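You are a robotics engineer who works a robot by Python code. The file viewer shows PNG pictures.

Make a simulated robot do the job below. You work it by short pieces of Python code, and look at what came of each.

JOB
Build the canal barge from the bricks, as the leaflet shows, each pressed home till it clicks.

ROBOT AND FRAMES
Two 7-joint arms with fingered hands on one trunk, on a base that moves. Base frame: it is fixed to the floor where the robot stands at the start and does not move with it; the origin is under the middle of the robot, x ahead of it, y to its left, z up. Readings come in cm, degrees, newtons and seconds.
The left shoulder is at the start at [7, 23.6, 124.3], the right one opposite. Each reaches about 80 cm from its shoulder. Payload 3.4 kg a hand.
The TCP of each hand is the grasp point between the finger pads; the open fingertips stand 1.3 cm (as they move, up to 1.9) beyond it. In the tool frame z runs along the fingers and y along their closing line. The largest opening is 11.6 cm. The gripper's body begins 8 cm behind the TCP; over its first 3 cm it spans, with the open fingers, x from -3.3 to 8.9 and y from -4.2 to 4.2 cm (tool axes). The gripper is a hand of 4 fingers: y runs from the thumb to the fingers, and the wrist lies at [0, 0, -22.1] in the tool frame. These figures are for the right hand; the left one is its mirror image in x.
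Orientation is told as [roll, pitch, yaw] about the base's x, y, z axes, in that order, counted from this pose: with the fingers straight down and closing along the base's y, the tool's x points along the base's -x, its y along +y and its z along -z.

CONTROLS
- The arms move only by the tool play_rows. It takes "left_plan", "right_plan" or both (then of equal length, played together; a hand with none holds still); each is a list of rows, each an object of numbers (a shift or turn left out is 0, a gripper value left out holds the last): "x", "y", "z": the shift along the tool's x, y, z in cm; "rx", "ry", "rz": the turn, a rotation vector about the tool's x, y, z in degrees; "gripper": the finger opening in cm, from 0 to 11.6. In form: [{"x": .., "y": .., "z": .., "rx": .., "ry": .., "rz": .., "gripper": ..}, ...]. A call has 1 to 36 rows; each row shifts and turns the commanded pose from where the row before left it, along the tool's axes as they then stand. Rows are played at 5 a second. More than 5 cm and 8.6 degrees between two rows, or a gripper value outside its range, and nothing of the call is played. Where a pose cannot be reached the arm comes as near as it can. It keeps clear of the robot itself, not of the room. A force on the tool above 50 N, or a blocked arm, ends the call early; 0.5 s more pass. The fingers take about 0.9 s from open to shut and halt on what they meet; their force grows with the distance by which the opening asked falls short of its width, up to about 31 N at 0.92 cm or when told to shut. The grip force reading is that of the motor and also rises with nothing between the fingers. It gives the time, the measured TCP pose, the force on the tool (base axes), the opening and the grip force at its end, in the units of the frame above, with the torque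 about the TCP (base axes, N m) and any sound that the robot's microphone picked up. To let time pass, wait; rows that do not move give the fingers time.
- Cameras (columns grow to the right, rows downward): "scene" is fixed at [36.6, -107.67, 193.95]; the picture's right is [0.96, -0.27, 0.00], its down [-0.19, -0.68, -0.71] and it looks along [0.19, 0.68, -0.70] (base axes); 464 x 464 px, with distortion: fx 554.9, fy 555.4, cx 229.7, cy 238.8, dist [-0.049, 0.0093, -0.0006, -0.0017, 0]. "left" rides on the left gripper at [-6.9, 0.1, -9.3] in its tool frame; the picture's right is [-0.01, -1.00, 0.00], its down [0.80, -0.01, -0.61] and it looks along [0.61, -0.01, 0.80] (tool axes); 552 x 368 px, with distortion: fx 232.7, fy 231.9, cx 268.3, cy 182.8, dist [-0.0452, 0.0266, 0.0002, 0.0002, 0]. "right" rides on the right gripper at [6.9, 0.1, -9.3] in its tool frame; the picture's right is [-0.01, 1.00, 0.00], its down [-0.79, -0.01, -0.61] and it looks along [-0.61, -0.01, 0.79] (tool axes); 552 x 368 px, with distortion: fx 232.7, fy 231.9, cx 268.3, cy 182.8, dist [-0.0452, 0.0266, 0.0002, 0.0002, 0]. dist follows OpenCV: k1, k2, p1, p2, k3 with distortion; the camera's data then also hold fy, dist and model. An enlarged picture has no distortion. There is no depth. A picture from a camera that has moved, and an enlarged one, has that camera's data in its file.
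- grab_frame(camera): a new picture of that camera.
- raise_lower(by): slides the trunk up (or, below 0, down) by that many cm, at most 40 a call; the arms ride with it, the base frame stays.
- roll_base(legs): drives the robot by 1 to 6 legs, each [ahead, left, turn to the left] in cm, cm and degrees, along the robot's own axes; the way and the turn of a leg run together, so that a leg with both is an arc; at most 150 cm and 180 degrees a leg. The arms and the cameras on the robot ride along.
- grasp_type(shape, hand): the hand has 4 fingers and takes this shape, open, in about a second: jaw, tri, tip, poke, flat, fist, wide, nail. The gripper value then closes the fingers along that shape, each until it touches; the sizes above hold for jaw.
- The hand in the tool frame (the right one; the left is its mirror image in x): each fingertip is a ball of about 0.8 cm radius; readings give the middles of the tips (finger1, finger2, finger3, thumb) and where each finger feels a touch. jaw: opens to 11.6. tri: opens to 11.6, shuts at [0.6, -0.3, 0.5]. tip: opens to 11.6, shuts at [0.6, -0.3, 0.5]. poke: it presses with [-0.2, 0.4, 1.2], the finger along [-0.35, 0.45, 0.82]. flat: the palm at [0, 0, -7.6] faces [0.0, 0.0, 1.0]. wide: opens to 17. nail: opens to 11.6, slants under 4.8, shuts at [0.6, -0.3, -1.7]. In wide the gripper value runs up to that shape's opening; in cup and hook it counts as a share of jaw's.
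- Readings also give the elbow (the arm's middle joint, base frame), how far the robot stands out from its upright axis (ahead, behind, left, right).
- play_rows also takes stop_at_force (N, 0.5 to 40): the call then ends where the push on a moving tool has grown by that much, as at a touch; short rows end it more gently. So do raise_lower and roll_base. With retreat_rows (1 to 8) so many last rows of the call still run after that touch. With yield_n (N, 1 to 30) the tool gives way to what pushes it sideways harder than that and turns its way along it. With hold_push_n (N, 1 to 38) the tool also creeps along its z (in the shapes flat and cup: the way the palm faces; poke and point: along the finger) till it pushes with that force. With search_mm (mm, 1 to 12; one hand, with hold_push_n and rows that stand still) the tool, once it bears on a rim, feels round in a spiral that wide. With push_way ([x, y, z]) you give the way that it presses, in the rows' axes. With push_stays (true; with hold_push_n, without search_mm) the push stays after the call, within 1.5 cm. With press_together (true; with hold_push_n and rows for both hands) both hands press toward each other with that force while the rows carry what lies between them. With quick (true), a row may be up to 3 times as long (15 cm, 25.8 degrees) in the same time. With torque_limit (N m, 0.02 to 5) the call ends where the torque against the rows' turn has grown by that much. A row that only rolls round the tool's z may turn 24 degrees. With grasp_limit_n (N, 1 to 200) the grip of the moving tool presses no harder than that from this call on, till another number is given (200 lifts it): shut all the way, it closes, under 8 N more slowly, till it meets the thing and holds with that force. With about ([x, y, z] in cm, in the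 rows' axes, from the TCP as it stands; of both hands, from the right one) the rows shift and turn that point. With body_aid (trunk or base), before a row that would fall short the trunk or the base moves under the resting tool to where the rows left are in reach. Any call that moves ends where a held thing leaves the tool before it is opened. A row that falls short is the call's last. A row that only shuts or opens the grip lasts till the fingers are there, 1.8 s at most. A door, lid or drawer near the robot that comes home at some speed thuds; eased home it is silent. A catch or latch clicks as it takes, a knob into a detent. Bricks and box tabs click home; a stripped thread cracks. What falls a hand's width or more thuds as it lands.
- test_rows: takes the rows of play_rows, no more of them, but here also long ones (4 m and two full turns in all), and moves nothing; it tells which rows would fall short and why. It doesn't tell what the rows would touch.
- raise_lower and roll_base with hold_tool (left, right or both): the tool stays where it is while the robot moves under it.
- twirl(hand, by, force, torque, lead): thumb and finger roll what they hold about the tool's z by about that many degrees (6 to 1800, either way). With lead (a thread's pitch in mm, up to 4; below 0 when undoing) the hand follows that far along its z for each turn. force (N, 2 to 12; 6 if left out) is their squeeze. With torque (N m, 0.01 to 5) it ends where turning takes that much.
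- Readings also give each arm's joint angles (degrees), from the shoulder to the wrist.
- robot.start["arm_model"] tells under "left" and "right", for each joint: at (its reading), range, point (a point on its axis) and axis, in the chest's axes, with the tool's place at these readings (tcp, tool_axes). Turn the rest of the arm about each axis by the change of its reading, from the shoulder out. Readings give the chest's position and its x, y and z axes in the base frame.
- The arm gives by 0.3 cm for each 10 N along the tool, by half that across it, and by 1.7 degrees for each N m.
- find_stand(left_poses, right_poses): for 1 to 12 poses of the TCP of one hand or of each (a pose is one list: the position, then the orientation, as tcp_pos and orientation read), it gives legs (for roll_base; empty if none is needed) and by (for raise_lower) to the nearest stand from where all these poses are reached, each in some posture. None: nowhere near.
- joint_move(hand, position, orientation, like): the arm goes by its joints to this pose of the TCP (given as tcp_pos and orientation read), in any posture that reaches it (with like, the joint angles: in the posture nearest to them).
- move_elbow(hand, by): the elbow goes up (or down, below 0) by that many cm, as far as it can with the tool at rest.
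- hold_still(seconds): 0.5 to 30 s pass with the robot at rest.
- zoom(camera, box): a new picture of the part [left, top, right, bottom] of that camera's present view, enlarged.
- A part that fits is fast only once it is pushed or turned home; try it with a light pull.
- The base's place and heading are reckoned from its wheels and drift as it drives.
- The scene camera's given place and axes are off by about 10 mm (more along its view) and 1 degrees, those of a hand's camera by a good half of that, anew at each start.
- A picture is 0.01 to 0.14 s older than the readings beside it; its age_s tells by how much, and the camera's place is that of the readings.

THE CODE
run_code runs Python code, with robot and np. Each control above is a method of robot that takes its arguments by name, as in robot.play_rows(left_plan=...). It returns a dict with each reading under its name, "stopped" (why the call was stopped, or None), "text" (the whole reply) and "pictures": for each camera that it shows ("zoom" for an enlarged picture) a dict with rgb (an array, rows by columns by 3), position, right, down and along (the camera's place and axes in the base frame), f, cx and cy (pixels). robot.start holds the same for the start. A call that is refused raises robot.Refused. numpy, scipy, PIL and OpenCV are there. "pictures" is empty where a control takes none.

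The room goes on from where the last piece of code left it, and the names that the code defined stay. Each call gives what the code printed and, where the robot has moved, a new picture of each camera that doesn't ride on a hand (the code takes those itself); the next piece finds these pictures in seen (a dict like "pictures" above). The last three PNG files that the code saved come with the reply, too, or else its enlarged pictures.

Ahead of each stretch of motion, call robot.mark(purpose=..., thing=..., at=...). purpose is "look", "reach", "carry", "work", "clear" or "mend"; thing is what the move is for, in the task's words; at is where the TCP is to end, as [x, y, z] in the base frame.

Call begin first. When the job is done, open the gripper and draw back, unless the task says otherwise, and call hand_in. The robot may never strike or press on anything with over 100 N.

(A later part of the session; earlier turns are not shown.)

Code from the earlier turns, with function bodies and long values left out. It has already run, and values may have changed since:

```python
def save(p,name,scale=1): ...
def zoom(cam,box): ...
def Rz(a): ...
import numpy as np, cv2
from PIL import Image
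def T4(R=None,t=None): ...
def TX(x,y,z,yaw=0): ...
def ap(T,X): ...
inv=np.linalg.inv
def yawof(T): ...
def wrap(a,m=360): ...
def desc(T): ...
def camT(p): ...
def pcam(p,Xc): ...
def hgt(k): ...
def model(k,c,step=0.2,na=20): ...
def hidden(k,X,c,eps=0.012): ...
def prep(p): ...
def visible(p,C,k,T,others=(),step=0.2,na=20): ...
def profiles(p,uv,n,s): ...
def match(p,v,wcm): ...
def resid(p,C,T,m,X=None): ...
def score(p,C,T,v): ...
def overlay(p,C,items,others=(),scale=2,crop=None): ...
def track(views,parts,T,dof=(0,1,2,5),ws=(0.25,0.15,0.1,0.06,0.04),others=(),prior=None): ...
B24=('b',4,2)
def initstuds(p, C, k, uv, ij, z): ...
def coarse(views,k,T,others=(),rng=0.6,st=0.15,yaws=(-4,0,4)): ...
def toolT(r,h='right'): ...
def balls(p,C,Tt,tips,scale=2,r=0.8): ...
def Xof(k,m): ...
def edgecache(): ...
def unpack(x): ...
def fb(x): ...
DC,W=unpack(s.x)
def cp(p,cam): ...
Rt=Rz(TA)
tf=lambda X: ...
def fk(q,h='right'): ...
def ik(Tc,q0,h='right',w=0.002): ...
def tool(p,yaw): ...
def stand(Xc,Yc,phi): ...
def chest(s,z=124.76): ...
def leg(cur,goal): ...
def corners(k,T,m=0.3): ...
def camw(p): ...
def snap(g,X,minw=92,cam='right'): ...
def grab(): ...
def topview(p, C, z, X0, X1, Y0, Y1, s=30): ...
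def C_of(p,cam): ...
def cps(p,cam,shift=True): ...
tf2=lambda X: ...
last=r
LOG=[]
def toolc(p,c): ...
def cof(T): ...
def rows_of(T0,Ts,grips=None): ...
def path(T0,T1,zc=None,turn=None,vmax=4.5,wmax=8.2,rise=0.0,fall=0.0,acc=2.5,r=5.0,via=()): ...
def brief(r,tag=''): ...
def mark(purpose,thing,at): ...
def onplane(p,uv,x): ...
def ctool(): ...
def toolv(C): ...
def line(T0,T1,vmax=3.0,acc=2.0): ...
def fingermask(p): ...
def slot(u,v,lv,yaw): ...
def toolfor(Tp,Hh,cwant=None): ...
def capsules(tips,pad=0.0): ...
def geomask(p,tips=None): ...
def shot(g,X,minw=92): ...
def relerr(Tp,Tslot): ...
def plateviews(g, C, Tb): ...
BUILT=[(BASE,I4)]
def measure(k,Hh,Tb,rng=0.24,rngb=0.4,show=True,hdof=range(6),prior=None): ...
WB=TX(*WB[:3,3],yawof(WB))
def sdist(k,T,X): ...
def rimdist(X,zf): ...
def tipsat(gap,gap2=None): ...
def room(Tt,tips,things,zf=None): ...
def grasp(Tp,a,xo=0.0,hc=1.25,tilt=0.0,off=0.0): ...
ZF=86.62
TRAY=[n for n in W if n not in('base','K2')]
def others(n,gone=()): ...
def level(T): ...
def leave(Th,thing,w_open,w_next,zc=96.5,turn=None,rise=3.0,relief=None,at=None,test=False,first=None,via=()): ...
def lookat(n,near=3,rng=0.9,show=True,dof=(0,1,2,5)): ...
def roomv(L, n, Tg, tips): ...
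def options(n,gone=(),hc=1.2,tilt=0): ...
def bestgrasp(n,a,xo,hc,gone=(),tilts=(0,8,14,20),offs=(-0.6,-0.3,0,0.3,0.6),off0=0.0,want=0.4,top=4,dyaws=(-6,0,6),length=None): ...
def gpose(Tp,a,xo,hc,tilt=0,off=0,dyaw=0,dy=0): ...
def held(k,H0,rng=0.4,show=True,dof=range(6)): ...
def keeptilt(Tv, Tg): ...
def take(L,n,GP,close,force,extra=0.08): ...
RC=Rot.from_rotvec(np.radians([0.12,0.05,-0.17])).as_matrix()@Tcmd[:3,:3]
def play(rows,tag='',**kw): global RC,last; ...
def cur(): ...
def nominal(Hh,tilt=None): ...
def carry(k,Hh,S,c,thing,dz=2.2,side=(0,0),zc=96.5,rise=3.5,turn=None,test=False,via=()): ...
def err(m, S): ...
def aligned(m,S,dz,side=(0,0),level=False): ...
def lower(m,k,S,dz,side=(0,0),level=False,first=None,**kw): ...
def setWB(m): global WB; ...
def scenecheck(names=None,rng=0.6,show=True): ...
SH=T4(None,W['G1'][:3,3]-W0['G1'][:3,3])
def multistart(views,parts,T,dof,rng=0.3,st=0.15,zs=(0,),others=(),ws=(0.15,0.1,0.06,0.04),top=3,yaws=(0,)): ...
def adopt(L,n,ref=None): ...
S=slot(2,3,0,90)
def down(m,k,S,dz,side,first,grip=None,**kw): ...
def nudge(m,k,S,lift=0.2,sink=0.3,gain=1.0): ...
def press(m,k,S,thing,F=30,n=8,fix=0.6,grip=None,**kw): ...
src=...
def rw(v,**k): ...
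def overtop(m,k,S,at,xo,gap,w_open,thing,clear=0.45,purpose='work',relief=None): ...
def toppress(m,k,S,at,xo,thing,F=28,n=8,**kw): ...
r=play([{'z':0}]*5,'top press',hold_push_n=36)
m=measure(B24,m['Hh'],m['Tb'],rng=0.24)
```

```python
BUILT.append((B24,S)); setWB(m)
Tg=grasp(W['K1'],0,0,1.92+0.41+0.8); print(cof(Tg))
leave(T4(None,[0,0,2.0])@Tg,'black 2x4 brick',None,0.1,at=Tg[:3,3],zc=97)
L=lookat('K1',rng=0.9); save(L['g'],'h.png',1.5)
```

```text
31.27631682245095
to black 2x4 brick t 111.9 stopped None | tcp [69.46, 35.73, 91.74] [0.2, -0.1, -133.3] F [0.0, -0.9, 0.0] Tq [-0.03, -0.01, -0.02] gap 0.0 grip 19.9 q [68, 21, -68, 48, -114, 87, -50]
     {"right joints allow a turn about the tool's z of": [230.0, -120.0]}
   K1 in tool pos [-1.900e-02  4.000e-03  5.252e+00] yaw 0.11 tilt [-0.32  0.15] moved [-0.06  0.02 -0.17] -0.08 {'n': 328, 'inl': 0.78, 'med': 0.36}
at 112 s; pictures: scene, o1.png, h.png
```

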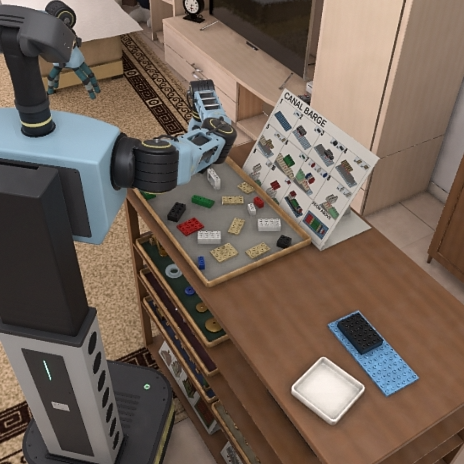

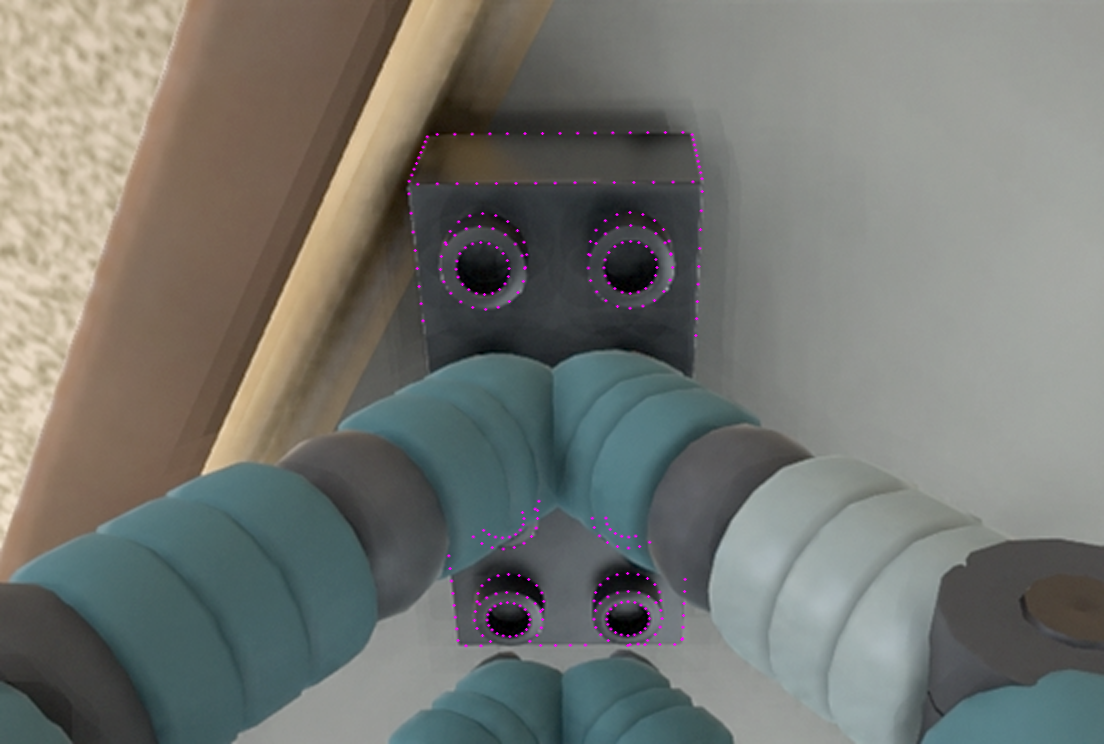

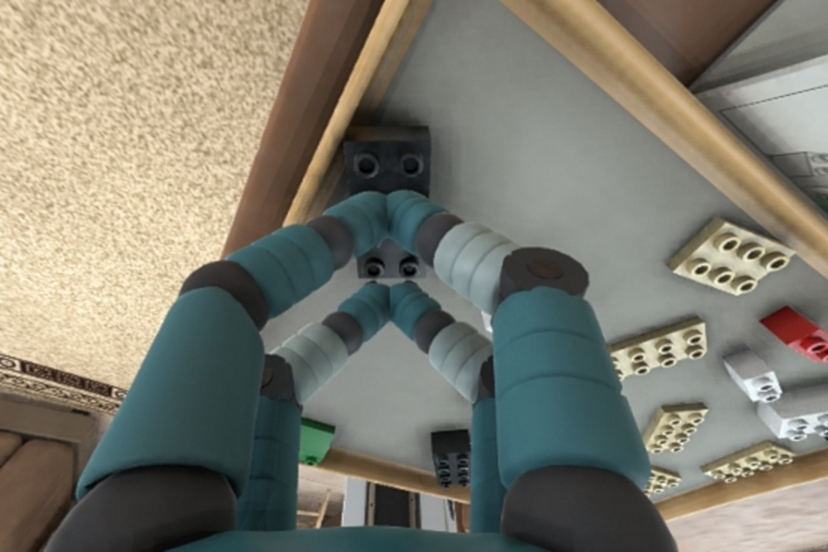

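```python
mark('work','black 2x4 brick',ap(L['Tv'],[0.6,3.1,1.9]))
rows=[{'z':0.5},{'z':0.9},{'z':0.55},{'y':0.4,'x':0.1},{'y':1.1,'x':0.2},{'y':1.1,'x':0.2},{'y':0.5,'x':0.1},{'z':-0.5},{'z':-0.6},{'gripper':4.3}]
play(rows,'slide K1'); W['K1']=T4(None,L['Tv'][:3,:3]@[0.55,2.9,0])@W['K1']
L=lookat('K1',rng=0.9); adopt(L,'K1',['T23','Ta'])
GP=dict(a=0,xo=0,hc=1.15); Tg=gpose(W['K1'],**GP); print(room(Tg,tipsat(4.3),others('K1'),ZF))
```

```text
slide K1 t 114.8 stopped None | tcp [72.41, 34.25, 91.03] [0.2, -0.1, -133.3] F [-1.4, 0.9, 0.3] Tq [0.03, -0.01, 0.0] gap 4.22 grip 0.1 q [68, 25, -68, 49, -113, 86, -52]
     {"right joints allow a turn about the tool's z of": [230.0, -120.0]}
   K1 in tool pos [0.075 0.766 4.471] yaw -0.08 tilt [-0.2   0.29] moved [ 0.81 -0.41 -0.09] -0.02 {'n': 528, 'inl': 0.91, 'med': 0.36}
   map [ 0.17  0.11 -0.06] 0.13 0.94
[(1.0, 'rim'), (1.83, 'WN')]
at 115 s; pictures: scene, o1.png
```

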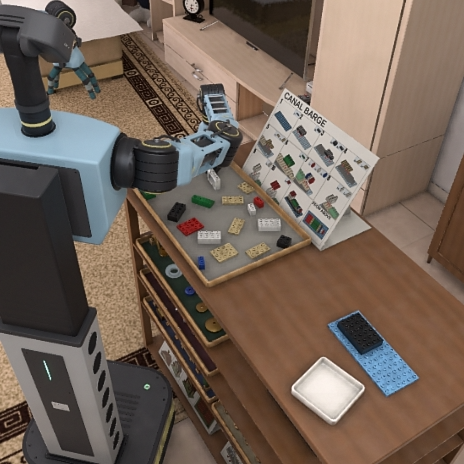

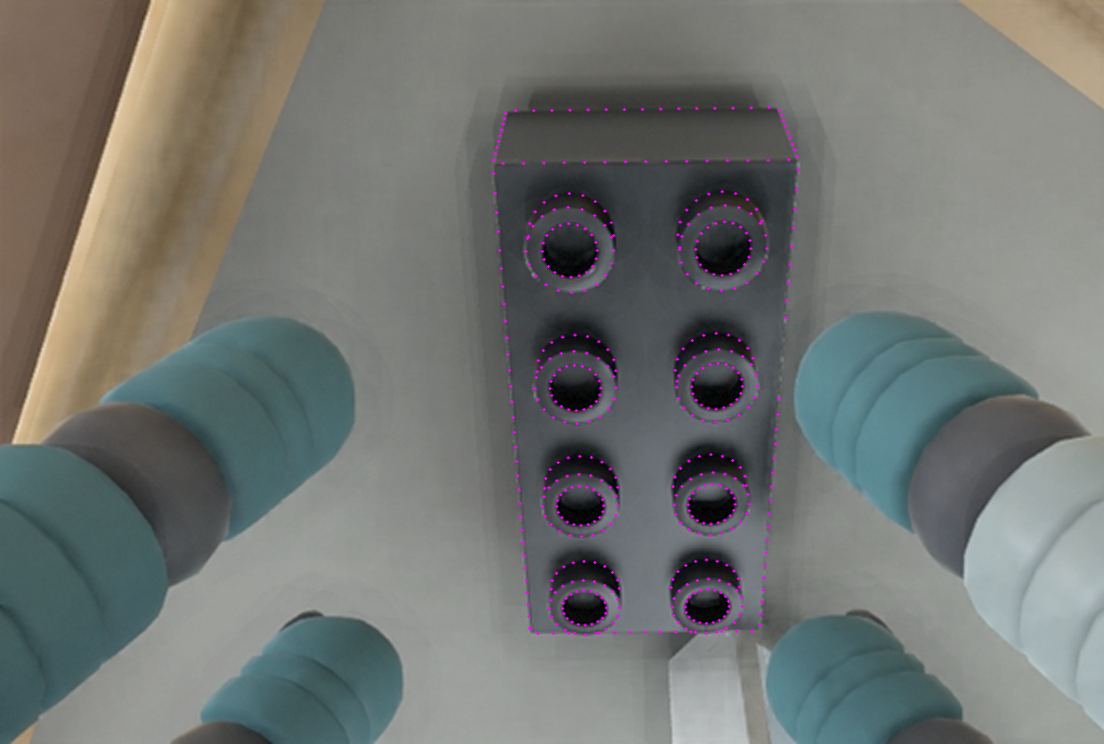

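```python
GP=dict(a=0,xo=0,hc=1.2,dy=-0.07)
Hh=take(L,'K1',GP,2.0,10); TRAY.remove('K1')
src=r'''
def sceneplate(rng=1.2,show=False):
    gs=robot.grab_frame(camera='scene')['pictures']['scene']; C=SH@camT(gs)@DC['s']
    uv=pcam(gs,ap(inv(C),WB[:3,3][None]+[0,0,2]))[0]; p=zoom('scene',[uv[0]-55,uv[1]-55,uv[0]+55,uv[1]+55])
    T,info,M=multistart([(p,C)],BUILT,WB,(0,1,5),rng=rng,st=0.15,top=3,ws=(0.25,0.15,0.1,0.06),yaws=(-4,-2,0,2,4))
    print('  plate in scene',tf2(T[:3,3]),round(yawof(T),2),(T[:2,3]-WB[:2,3]).round(2),round(yawof(T)-yawof(WB),2),info['inl'])
    if show: Image.fromarray(overlay(p,C,[(k,T@L_) for k,L_ in BUILT])).save('s.png')
    return T,info
'''
open('lib13.py','w').write(src); exec(src)
T,info=sceneplate(show=True)
```

```text
take K1 t 117.3 stopped None | tcp [72.85, 33.59, 88.4] [0.0, 0.1, -133.2] F [-1.2, -0.5, 16.1] Tq [0.08, 0.02, 0.06] gap 2.38 grip 9.6 q [66, 24, -69, 45, -114, 83, -55]
     {'right_touch': [[1.87, 1.62, 0.41], [-1.9, 1.64, 0.4], [-1.92, -1.52, 0.38], [1.92, -1.61, 0.44]], "right joints allow a turn about the tool's z of": [230.0, -120.0]}
  held pos [0.024 0.086 1.939] yaw -0.84 tilt [0.03 0.08] {'n': 416, 'inl': 0.91, 'med': 0.38} tips [[1.95, 1.86, 0.45], [-1.94, 1.91, 0.5], [-1.88, -1.81, 0.42], [1.86, -1.84, 0.38]]
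  plate in scene [[ 75.48 -67.03  86.04]] -77.16 [1.23 0.06] -3.04 0.97
at 117 s; pictures: scene, o1.png, h.png, s.png
```

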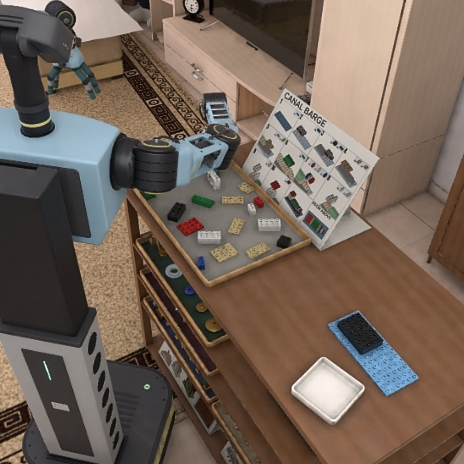

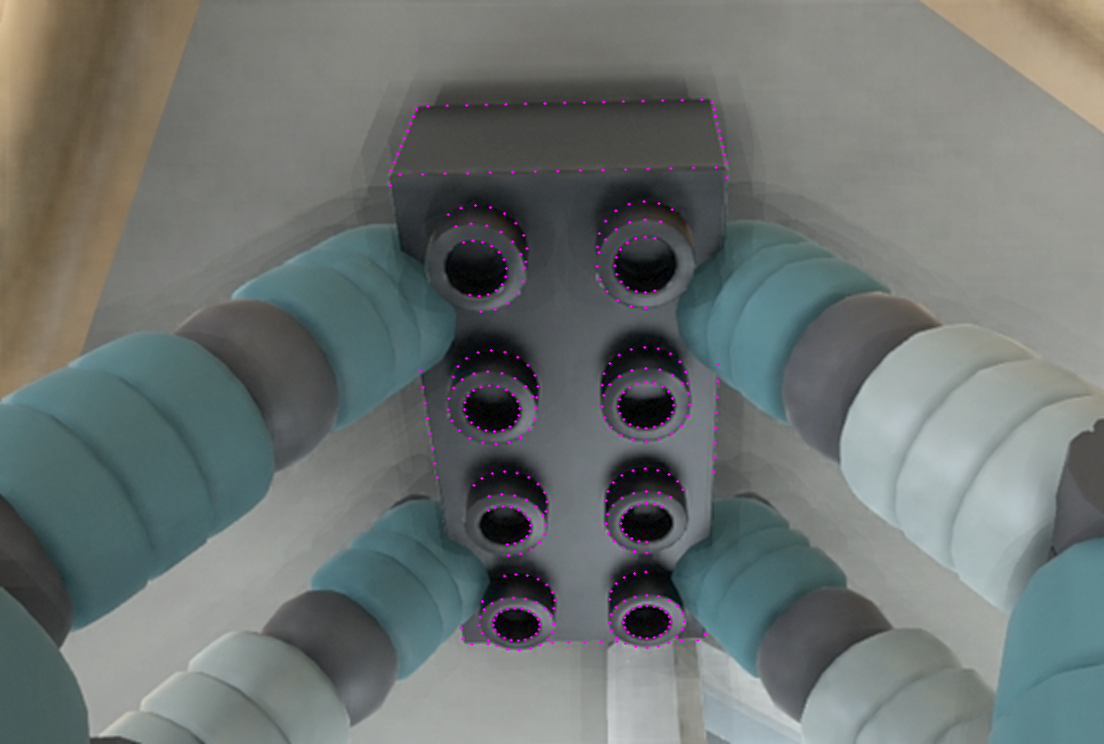

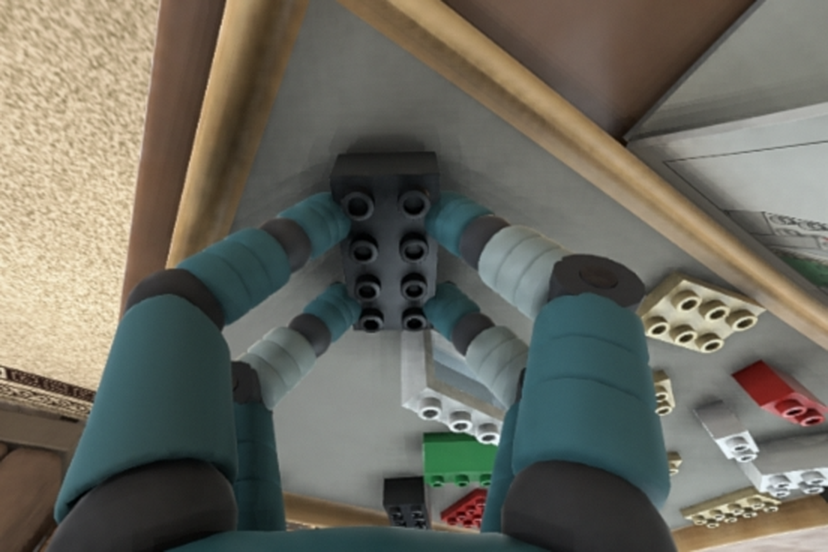

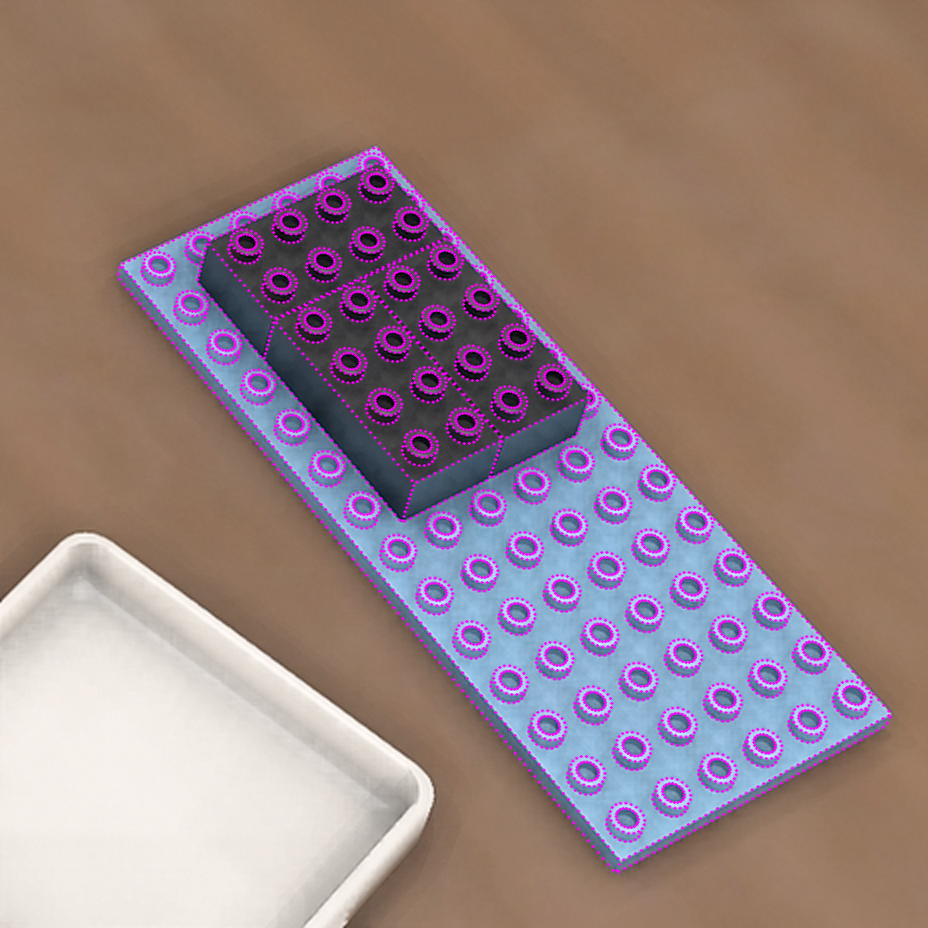

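```python
WB=TX(*T[:3,3],yawof(T)); S=slot(9,4,0,0)
dB=Rt@np.array([0,-10.5,0]); T0=cur(); T1=T4(None,-dB)@toolfor(WB@TX(0.5,0,4.2)@S,Hh,-90)
rows=rows_of(T0,path(T0,T1,zc=96.5,rise=4.0,fall=0.3)); t=robot.test_rows(right_plan=rows)['text']; print(len(rows),t[:200])
if t.startswith('every row'):
    mark('carry','black 2x4 brick',T1[:3,3]+dB-[0,0,4.2]); play(rows,'carry')
    def drive(dB):
        global last,RC
        h0=last['robot x, y, heading'][2]; d=Rz(-h0)@dB; r=robot.roll_base(legs=[[float(d[0]),float(d[1]),0.0]]); last=r; brief(r,'drive'); print(r['robot x, y, heading'])
        RC=Rz(r['robot x, y, heading'][2]-h0)@RC; LOG.append(('drive',[],{},{k:v for k,v in r.items() if k!='pictures'}))
    drive(dB)
    m=measure(B24,Hh,WB,rngb=0.7); print('  error',desc(err(m,S)))
```

```text
22 every row is in reach
right fingertips at the last pose, as now bent (base frame): [[89.0, -39.6, 92.4], [88.1, -35.9, 92.4], [91.7, -35.1, 92.4], [92.5, -38.9, 92.4]]
carry t 123.0 stopped None | tcp [90.45, -37.23, 93.0] [0.1, 0.2, 102.3] F [0.7, -0.8, -0.3] Tq [-0.01, 0.0, -0.02] gap 2.28 grip 9.2 q [55, 122, -107, 72, -53, 55, -14]
     {'right_touch': [[1.89, 1.61, 0.4], [-1.93, 1.57, 0.41], [-1.89, -1.53, 0.38], [1.89, -1.52, 0.36]], "right joints allow a turn about the tool's z of": [230.0, -160.0]}
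drive t 125.0 stopped None | tcp [93.07, -47.5, 93.01] [0.2, -0.1, 102.0] F [-1.2, -0.6, 0.6] Tq [0.01, 0.01, 0.0] gap 2.28 grip 9.8 q [55, 122, -106, 72, -52, 55, -14]
     {'right_touch': [[1.95, 1.54, 0.34], [-1.82, 1.63, 0.37], [-1.9, -1.47, 0.47], [1.93, -1.56, 0.45]]}
[25.38, -18.11, 63.4]
  held pos [0.027 0.075 1.954] yaw -0.48 tilt [0.26 0.47] {'n': 413, 'inl': 0.93, 'med': 0.39} | plate pos [ 90.642 -44.104  85.982] yaw -77.18 tilt [-0.13 -0.01] {'n': 2282, 'inl': 0.93, 'med': 0.34}
  error pos [7.530e-01 1.000e-03 4.496e+00] yaw -0.35 tilt [0.42 0.06]
at 125 s; pictures: scene, o1.png
```

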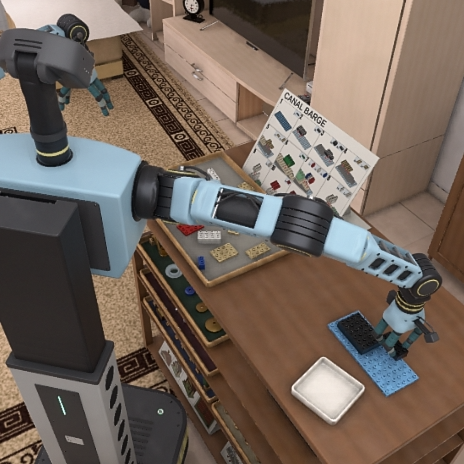

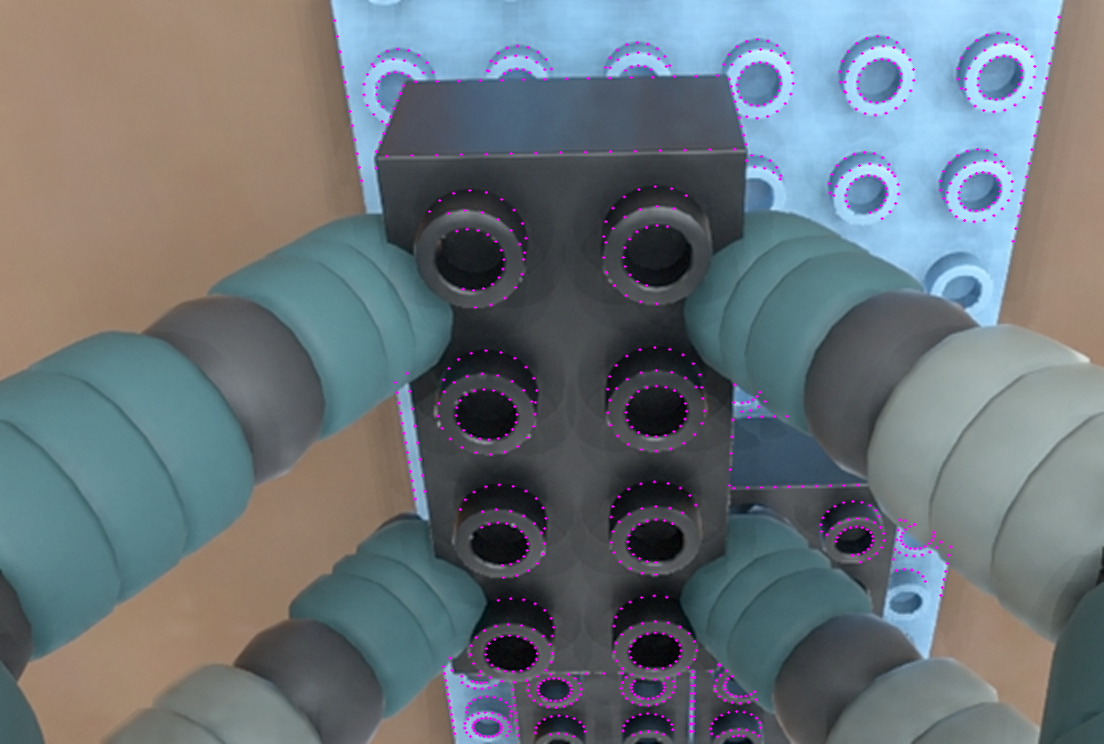

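```python
src=r'''
def settle(m,k,S,tol=0.06,side=(0,0),hz=0.50):
    for i in range(3):
        E=err(m,S)
        if not m['ok']: print('  POOR FIT'); return m,False
        if max(abs(E[0,3]),abs(E[1,3]))<=tol and abs(yawof(E))*k[1]*0.8*0.01745<=0.05: return m,True
        if E[2,3]<0.36: return m,True
        if E[2,3]<0.455: m=nudge(m,k,S,lift=0.16,sink=0.08,gain=0.85)
        else:
            Tv=m['Tv']; T1=aligned(m,S,min(E[2,3],hz),side); play(rows_of(Tv,path(Tv,T1,vmax=1.0,acc=1)),'line up')
            m=measure(k,m['Hh'],m['Tb']); print('  error',desc(err(m,S)))
    E=err(m,S); return m,max(abs(E[0,3]),abs(E[1,3]))<=tol+0.01
def leave(Th,thing,w_open,w_next,zc=96.5,turn=None,rise=3.0,at=None,test=False,via=(),lat=0.016):
    "take the push off, open, and go on to the hover Th in one flow"
    F=np.array(last['right_contact_force']); T0=cur(); rows=[]
    if F[2]>2: rows.append(rw(RC.T@(F*[lat,lat,0.038])))
    if w_open is not None: rows.append({'gripper':w_open})
    if turn is not None: turn=turn+wrap(wrap(yawof(Th)-yawof(T0))-turn)
    Ts=path(T0,Th,zc=zc,rise=rise,fall=0.3,turn=turn,via=via); n=len(Ts)
    w0=w_open if w_open is not None else last['right_finger_gap']
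    gr=np.interp(np.arange(n),[3,min(n-3,9)],[w0,w_next]); rows+=rows_of(T0,Ts,gr)
    t=robot.test_rows(right_plan=rows)['text']
    if test or not t.startswith('every row'): print(len(rows),t); return rows
    mark('reach',thing,Th[:3,3] if at is None else at)
    play(rows,'to '+thing); return None
'''
open('lib14.py','w').write(src); exec(src)
m=down(m,B24,S,0.62,(0.1,0),(2.4,(0.35,0)))
m,ok=settle(m,B24,S)
if ok: m=press(m,B24,S,'black 2x4 brick',F=34,n=8)
```

```text
lower t 126.5 stopped None | tcp [93.2, -46.87, 89.14] [0.4, -0.2, 102.6] F [0.6, 0.3, -0.2] Tq [-0.01, 0.02, 0.0] gap 2.28 grip 9.5 q [57, 117, -113, 70, -50, 51, -15]
     {'right_touch': [[1.92, 1.59, 0.41], [-1.81, 1.6, 0.45], [-1.94, -1.57, 0.35], [1.86, -1.59, 0.41]], "right joints allow a turn about the tool's z of": [210.0, -160.0]}
  held pos [0.012 0.077 1.969] yaw -0.52 tilt [0.4  0.39] {'n': 411, 'inl': 0.9, 'med': 0.38} | plate pos [ 90.647 -44.113  86.002] yaw -77.15 tilt [-0.1  -0.04] {'n': 2847, 'inl': 0.91, 'med': 0.31}
  error pos [0.067 0.17  0.558] yaw 0.28 tilt [0.8  0.16] tips [[1.9, 1.78, 0.4], [-1.94, 1.91, 0.5], [-1.88, -1.74, 0.36], [1.86, -1.84, 0.38]]
line up t 127.4 stopped None | tcp [92.91, -46.92, 89.12] [0.4, -0.3, 102.0] F [-0.3, 0.5, 0.4] Tq [-0.02, -0.03, 0.02] gap 2.28 grip 9.8 q [57, 118, -113, 71, -50, 50, -14]
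     {'right_touch': [[1.91, 1.6, 0.41], [-1.9, 1.51, 0.46], [-1.91, -1.47, 0.33], [1.89, -1.62, 0.43]], "right joints allow a turn about the tool's z of": [210.0, -160.0]}
  held pos [0.011 0.076 1.969] yaw -0.51 tilt [0.42 0.43] {'n': 411, 'inl': 0.89, 'med': 0.41} | plate pos [ 90.621 -44.152  86.083] yaw -77.10 tilt [-0.12 -0.04] {'n': 2892, 'inl': 0.9, 'med': 0.33}
  error pos [ 0.036 -0.088  0.451] yaw -0.29 tilt [0.69 0.04]
nudge t 128.4 stopped None | tcp [92.95, -46.99, 89.26] [0.4, -0.4, 102.0] F [0.1, 0.8, 0.9] Tq [0.01, 0.03, -0.03] gap 2.28 grip 9.6 q [57, 118, -113, 71, -50, 50, -14]
     {'right_touch': [[1.91, 1.61, 0.31], [-1.96, 1.54, 0.42], [-1.91, -1.52, 0.4], [1.93, -1.53, 0.4]], "right joints allow a turn about the tool's z of": [210.0, -160.0]}
  held pos [0.01  0.075 1.97 ] yaw -0.51 tilt [0.42 0.44] {'n': 411, 'inl': 0.89, 'med': 0.4} | plate pos [ 90.682 -44.046  85.912] yaw -77.19 tilt [-0.18 -0.01] {'n': 2880, 'inl': 0.9, 'med': 0.32}
  error pos [ 0.041 -0.049  0.609] yaw -0.29 tilt [0.76 0.06]
press t 130.7 stopped None | tcp [93.0, -46.89, 88.36] [0.0, -0.2, 102.0] F [-1.9, 2.3, 30.7] Tq [0.13, 0.06, 0.04] gap 2.43 grip 9.9 q [59, 115, -117, 67, -48, 49, -16]
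     {'right_mean force': [0.54, 0.16, 23.68], 'right_touch': [[1.97, 1.6, 0.3], [-1.89, 1.74, 0.45], [-1.89, -1.56, 0.45], [1.83, -1.58, 0.4]], "right joints allow a turn about the tool's z of": [210.0, -160.0], 'heard': 'click'}
  held pos [0.01  0.102 1.547] yaw -0.84 tilt [ 0.14 -0.06] {'n': 388, 'inl': 0.91, 'med': 0.42} | plate pos [ 90.561 -44.123  86.084] yaw -77.34 tilt [-0.14  0.03] {'n': 2913, 'inl': 0.92, 'med': 0.32}
  error pos [-0.022 -0.007 -0.005] yaw 0.07 tilt [0.39 0.16] tips [[1.9, 1.78, 0.28], [-1.9, 1.85, 0.23], [-1.83, -1.68, 0.34], [1.84, -1.63, 0.41]]
at 131 s; pictures: scene, o1.png
```

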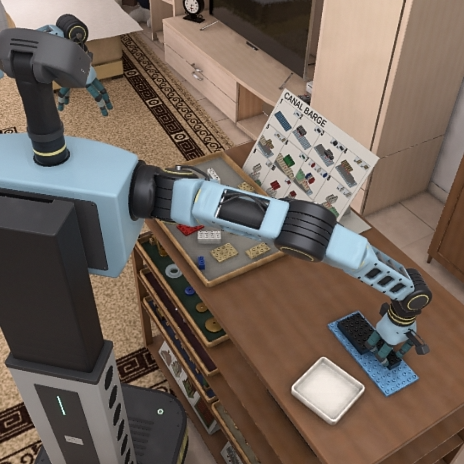

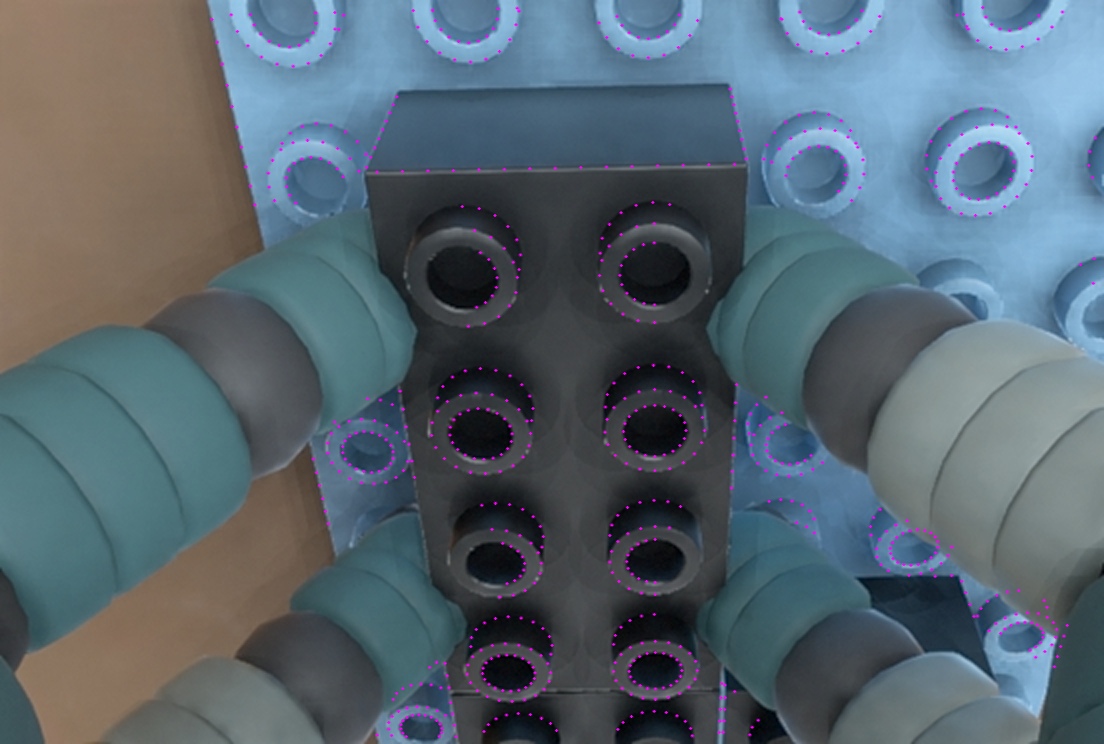

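```python
BUILT.append((B24,S)); setWB(m)
GP=dict(a=0,xo=0,hc=1.55,dy=-0.07); Tg=gpose(W['K5'],**GP); print(cof(Tg),room(Tg,tipsat(4.2),others('K5'),ZF))
leave(T4(None,[0,0,3.0])@Tg,'black 2x4 brick',4.2,4.2,at=Tg[:3,3])
L=lookat('K5',rng=0.9); T,info=sceneplate(rng=0.6)
```

```text
38.56540132769754 [(0.7, 'R34'), (1.28, 'rim')]
to black 2x4 brick t 137.5 stopped None | tcp [56.38, 14.92, 91.63] [-0.1, -0.1, -126.1] F [0.0, -0.1, 0.5] Tq [-0.02, -0.01, 0.01] gap 4.29 grip 0.1 q [50, 33, -64, 102, -122, 98, -22]
     {"right joints allow a turn about the tool's z of": [210.0, -150.0]}
   K5 in tool pos [-4.000e-03  1.120e-01  5.085e+00] yaw -0.20 tilt [-0.13  0.05] moved [-0.09 -0.09 -0.19] 0.01 {'n': 536, 'inl': 0.92, 'med': 0.3}
  plate in scene [[ 75.63 -67.28  86.06]] -77.84 [ 0.26 -0.35] -0.59 0.96
at 137 s; pictures: scene, o1.png
```

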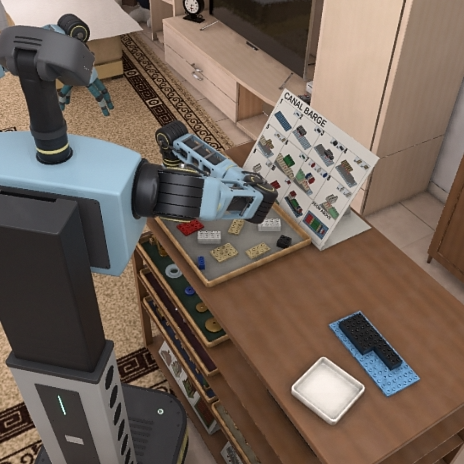

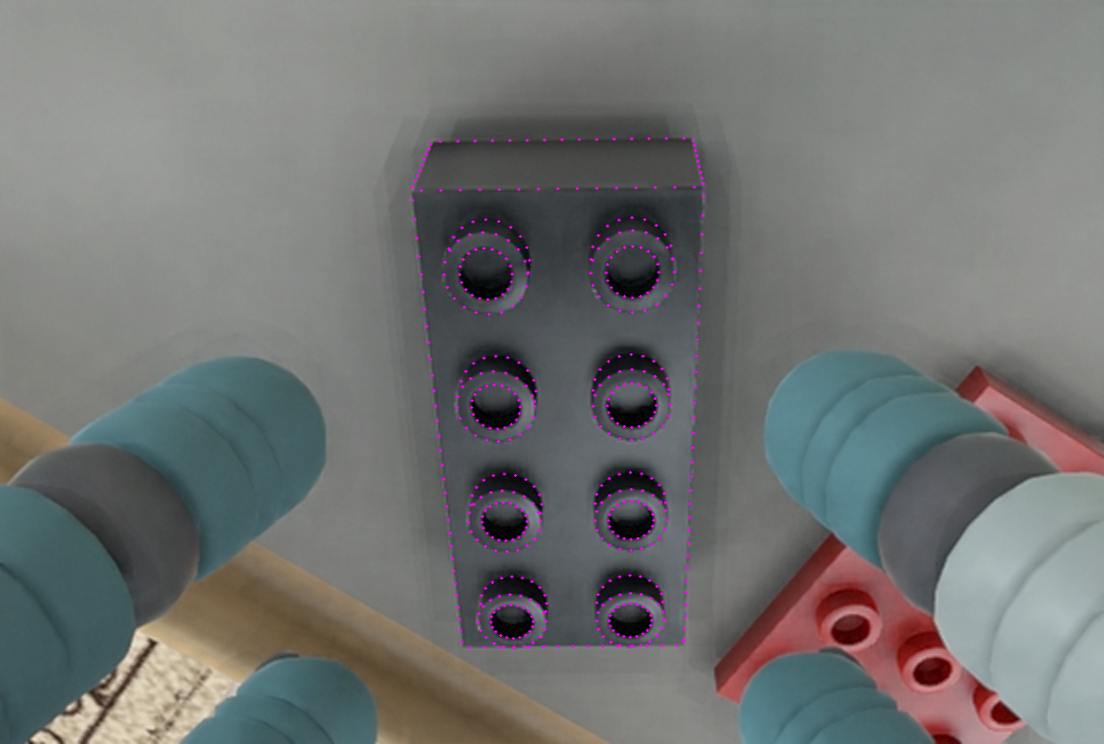

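```python
WB=TX(*T[:3,3],yawof(T))
GP=dict(a=0,xo=0,hc=1.55,dy=-0.07)
Hh=take(L,'K5',GP,2.2,3); TRAY.remove('K5')
```

```text
take K5 t 140.3 stopped None | tcp [56.36, 15.08, 88.74] [-0.2, 0.2, -126.1] F [-0.8, -0.5, 16.4] Tq [0.15, -0.01, -0.04] gap 2.74 grip 3.3 q [48, 33, -66, 99, -124, 94, -23]
     {'right_touch': [[1.87, 1.58, 0.39], None, None, [1.81, -1.47, 0.4]], "right joints allow a turn about the tool's z of": [220.0, -150.0]}
  held pos [-0.179  0.095  2.131] yaw 0.57 tilt [ 0.  -0.2] {'n': 463, 'inl': 0.91, 'med': 0.27} tips [[1.89, 2.11, 0.41], [-1.88, 2.08, 0.35], [-1.88, -2.09, 0.41], [1.77, -1.89, 0.36]]
at 140 s; pictures: scene, o1.png, h.png
```

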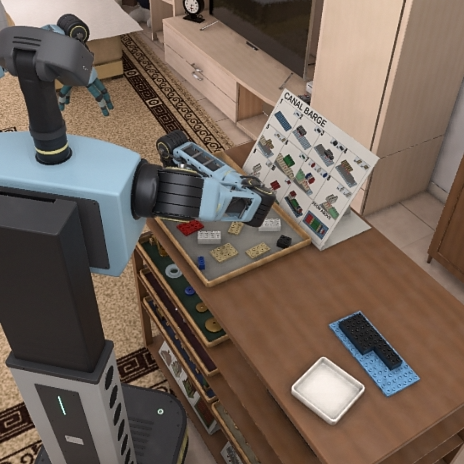

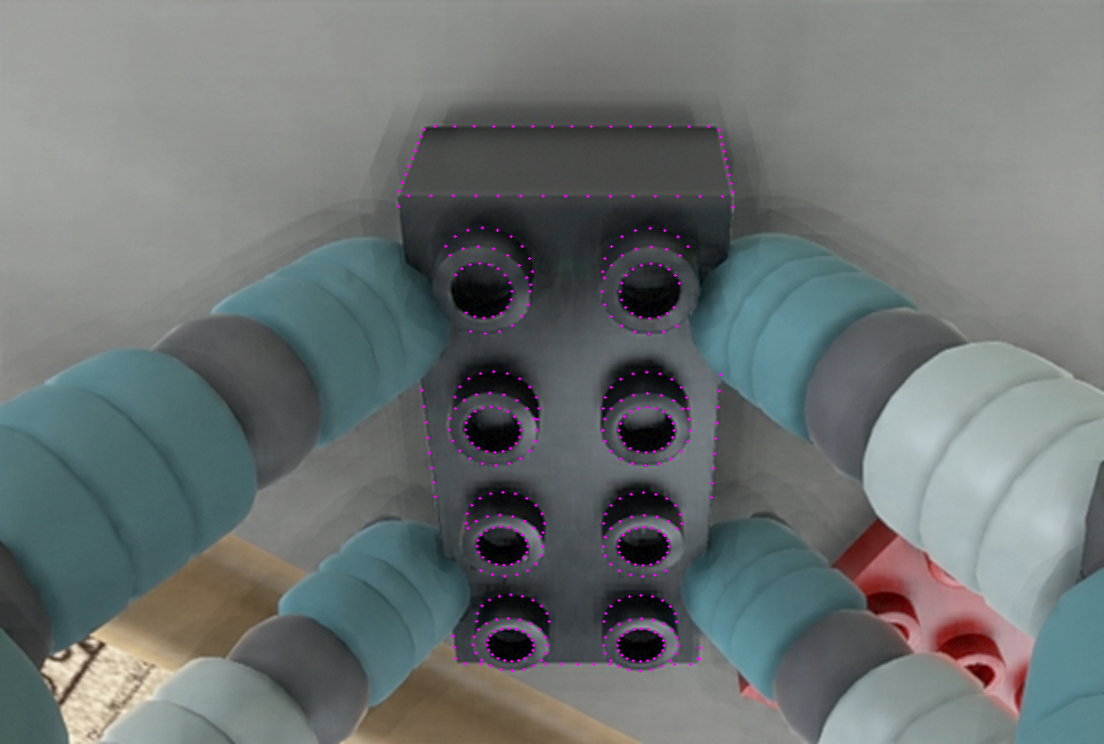

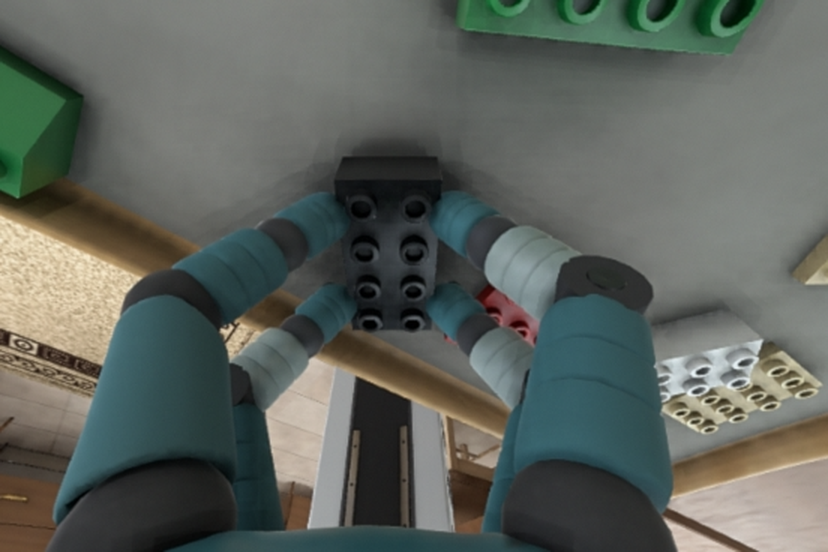

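```python
S=slot(9,2,0,0)
m=carry(B24,Hh,S,-90,'black 2x4 brick',dz=3.0,side=(0.5,-0.4)); print(last['right_fingertips'])
```

```text
carry t 145.2 stopped None | tcp [89.84, -49.19, 91.21] [-0.2, -0.2, 102.8] F [-0.2, 0.7, -1.3] Tq [0.02, 0.0, -0.01] gap 2.54 grip 3.0 q [53, 126, -112, 79, -50, 48, -17]
     {'right_touch': [[1.87, 1.61, 0.34], [-1.85, 1.66, 0.37], [-1.9, -1.59, 0.42], [1.79, -1.59, 0.34]], "right joints allow a turn about the tool's z of": [240.0, -160.0]}
  held pos [-0.132  0.069  2.112] yaw 0.48 tilt [0.16 0.22] {'n': 430, 'inl': 0.95, 'med': 0.39} | plate pos [ 90.906 -44.22   86.065] yaw -77.78 tilt [-0.11  0.12] {'n': 2702, 'inl': 0.93, 'med': 0.32}
  error pos [ 1.195 -0.542  2.565] yaw 0.09 tilt [ 0.45 -0.26]
[[1.96, 2.0, 0.42], [-1.9, 1.95, 0.38], [-1.87, -1.88, 0.42], [1.8, -1.88, 0.42]]
at 145 s; pictures: scene, o1.png
```

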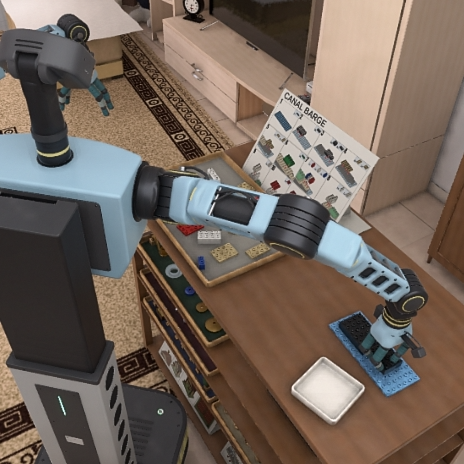

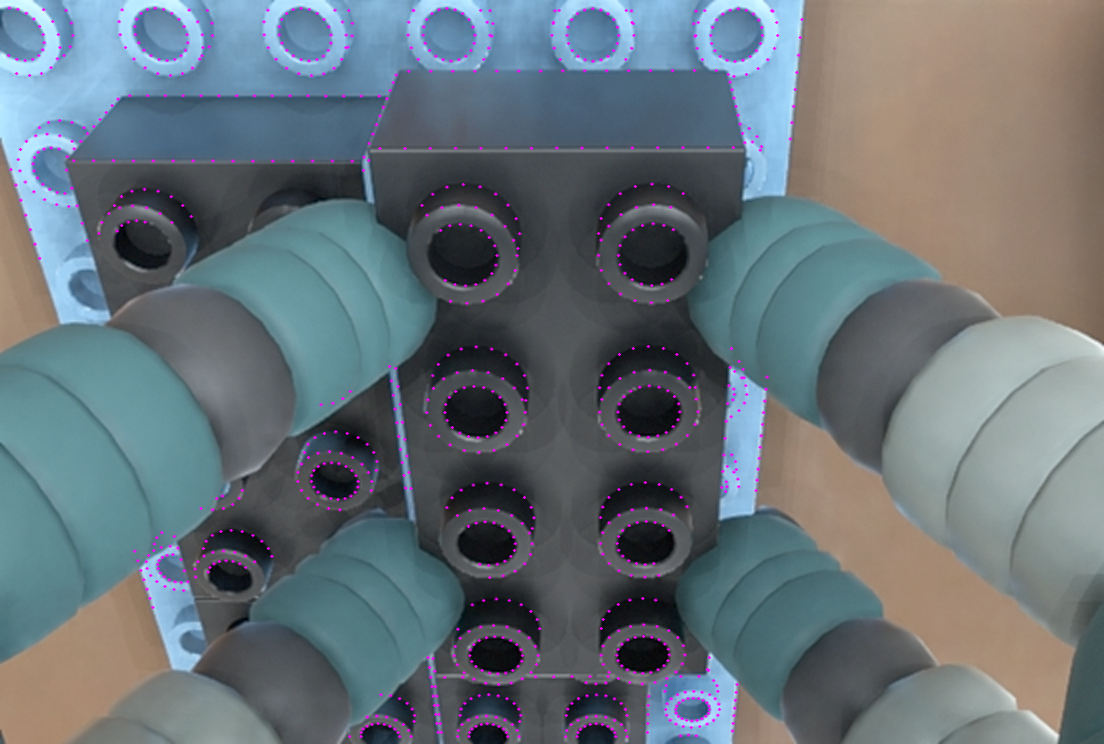

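```python
m=down(m,B24,S,1.58,(0.0,-0.03),(1.7,(0.35,-0.35)))
```

```text
lower t 146.1 stopped None | tcp [89.99, -47.82, 90.41] [-0.2, -0.1, 102.9] F [0.5, -1.2, -0.5] Tq [0.0, 0.02, 0.01] gap 2.54 grip 2.9 q [52, 125, -111, 80, -50, 46, -15]
     {'right_touch': [[1.86, 1.64, 0.42], [-1.9, 1.54, 0.38], [-1.93, -1.6, 0.43], [1.79, -1.5, 0.39]], "right joints allow a turn about the tool's z of": [240.0, -160.0]}
  held pos [-0.117  0.064  2.092] yaw 0.56 tilt [0.08 0.4 ] {'n': 429, 'inl': 0.93, 'med': 0.42} | plate pos [ 90.896 -44.115  86.155] yaw -77.82 tilt [-0.12 -0.14] {'n': 2798, 'inl': 0.92, 'med': 0.33}
  error pos [-0.018 -0.04   1.63 ] yaw 0.08 tilt [ 0.28 -0.4 ] tips [[1.96, 2.0, 0.42], [-1.9, 1.95, 0.38], [-1.87, -1.88, 0.42], [1.8, -1.88, 0.42]]
at 146 s; pictures: scene, o1.png
```

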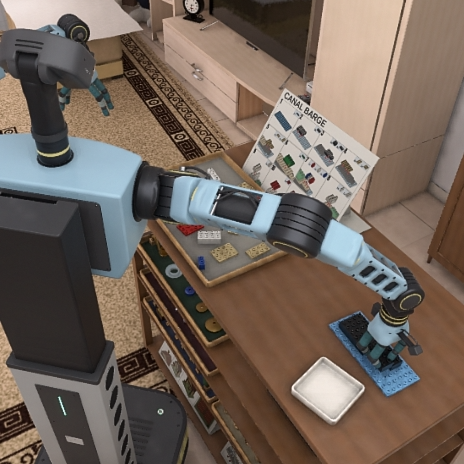

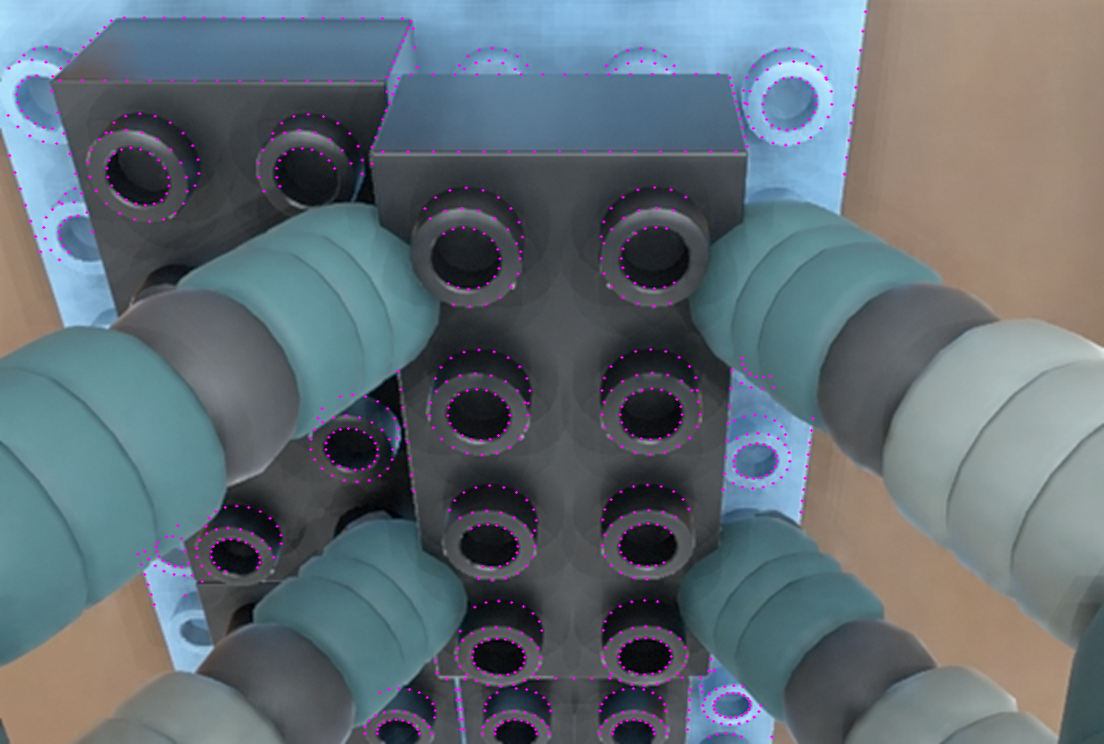

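```python
mark('carry','black 2x4 brick',m['Tv'][:3,3])
r=play([{'gripper':2.9,'z':0.03},{'gripper':3.25,'z':0.02},{'gripper':3.6,'z':0.001}],'let down'); print(r['right_fingertips'])
m=measure(B24,TX(0,0,1.28)@m['Hh'],m['Tb'],rng=0.4); print('  error',desc(err(m,S)))
```

```text
let down t 147.5 stopped None | tcp [89.95, -47.78, 90.29] [-0.2, -0.1, 102.9] F [-0.3, -0.3, 0.4] Tq [-0.03, -0.03, -0.01] gap 3.51 grip 0.0 q [52, 124, -111, 80, -50, 46, -15]
     {"right joints allow a turn about the tool's z of": [240.0, -160.0]}
[[1.87, 2.51, 0.41], [-1.91, 2.33, 0.4], [-1.85, -2.38, 0.4], [1.79, -2.47, 0.32]]
  held pos [0.195 0.124 3.173] yaw 0.30 tilt [0.1  0.21] {'n': 523, 'inl': 0.91, 'med': 0.44} | plate pos [ 90.882 -44.138  86.099] yaw -77.84 tilt [-0.09 -0.11] {'n': 3100, 'inl': 0.93, 'med': 0.32}
  error pos [ 0.319 -0.032  0.449] yaw 0.32 tilt [ 0.29 -0.24]
at 148 s; pictures: scene, o1.png
```

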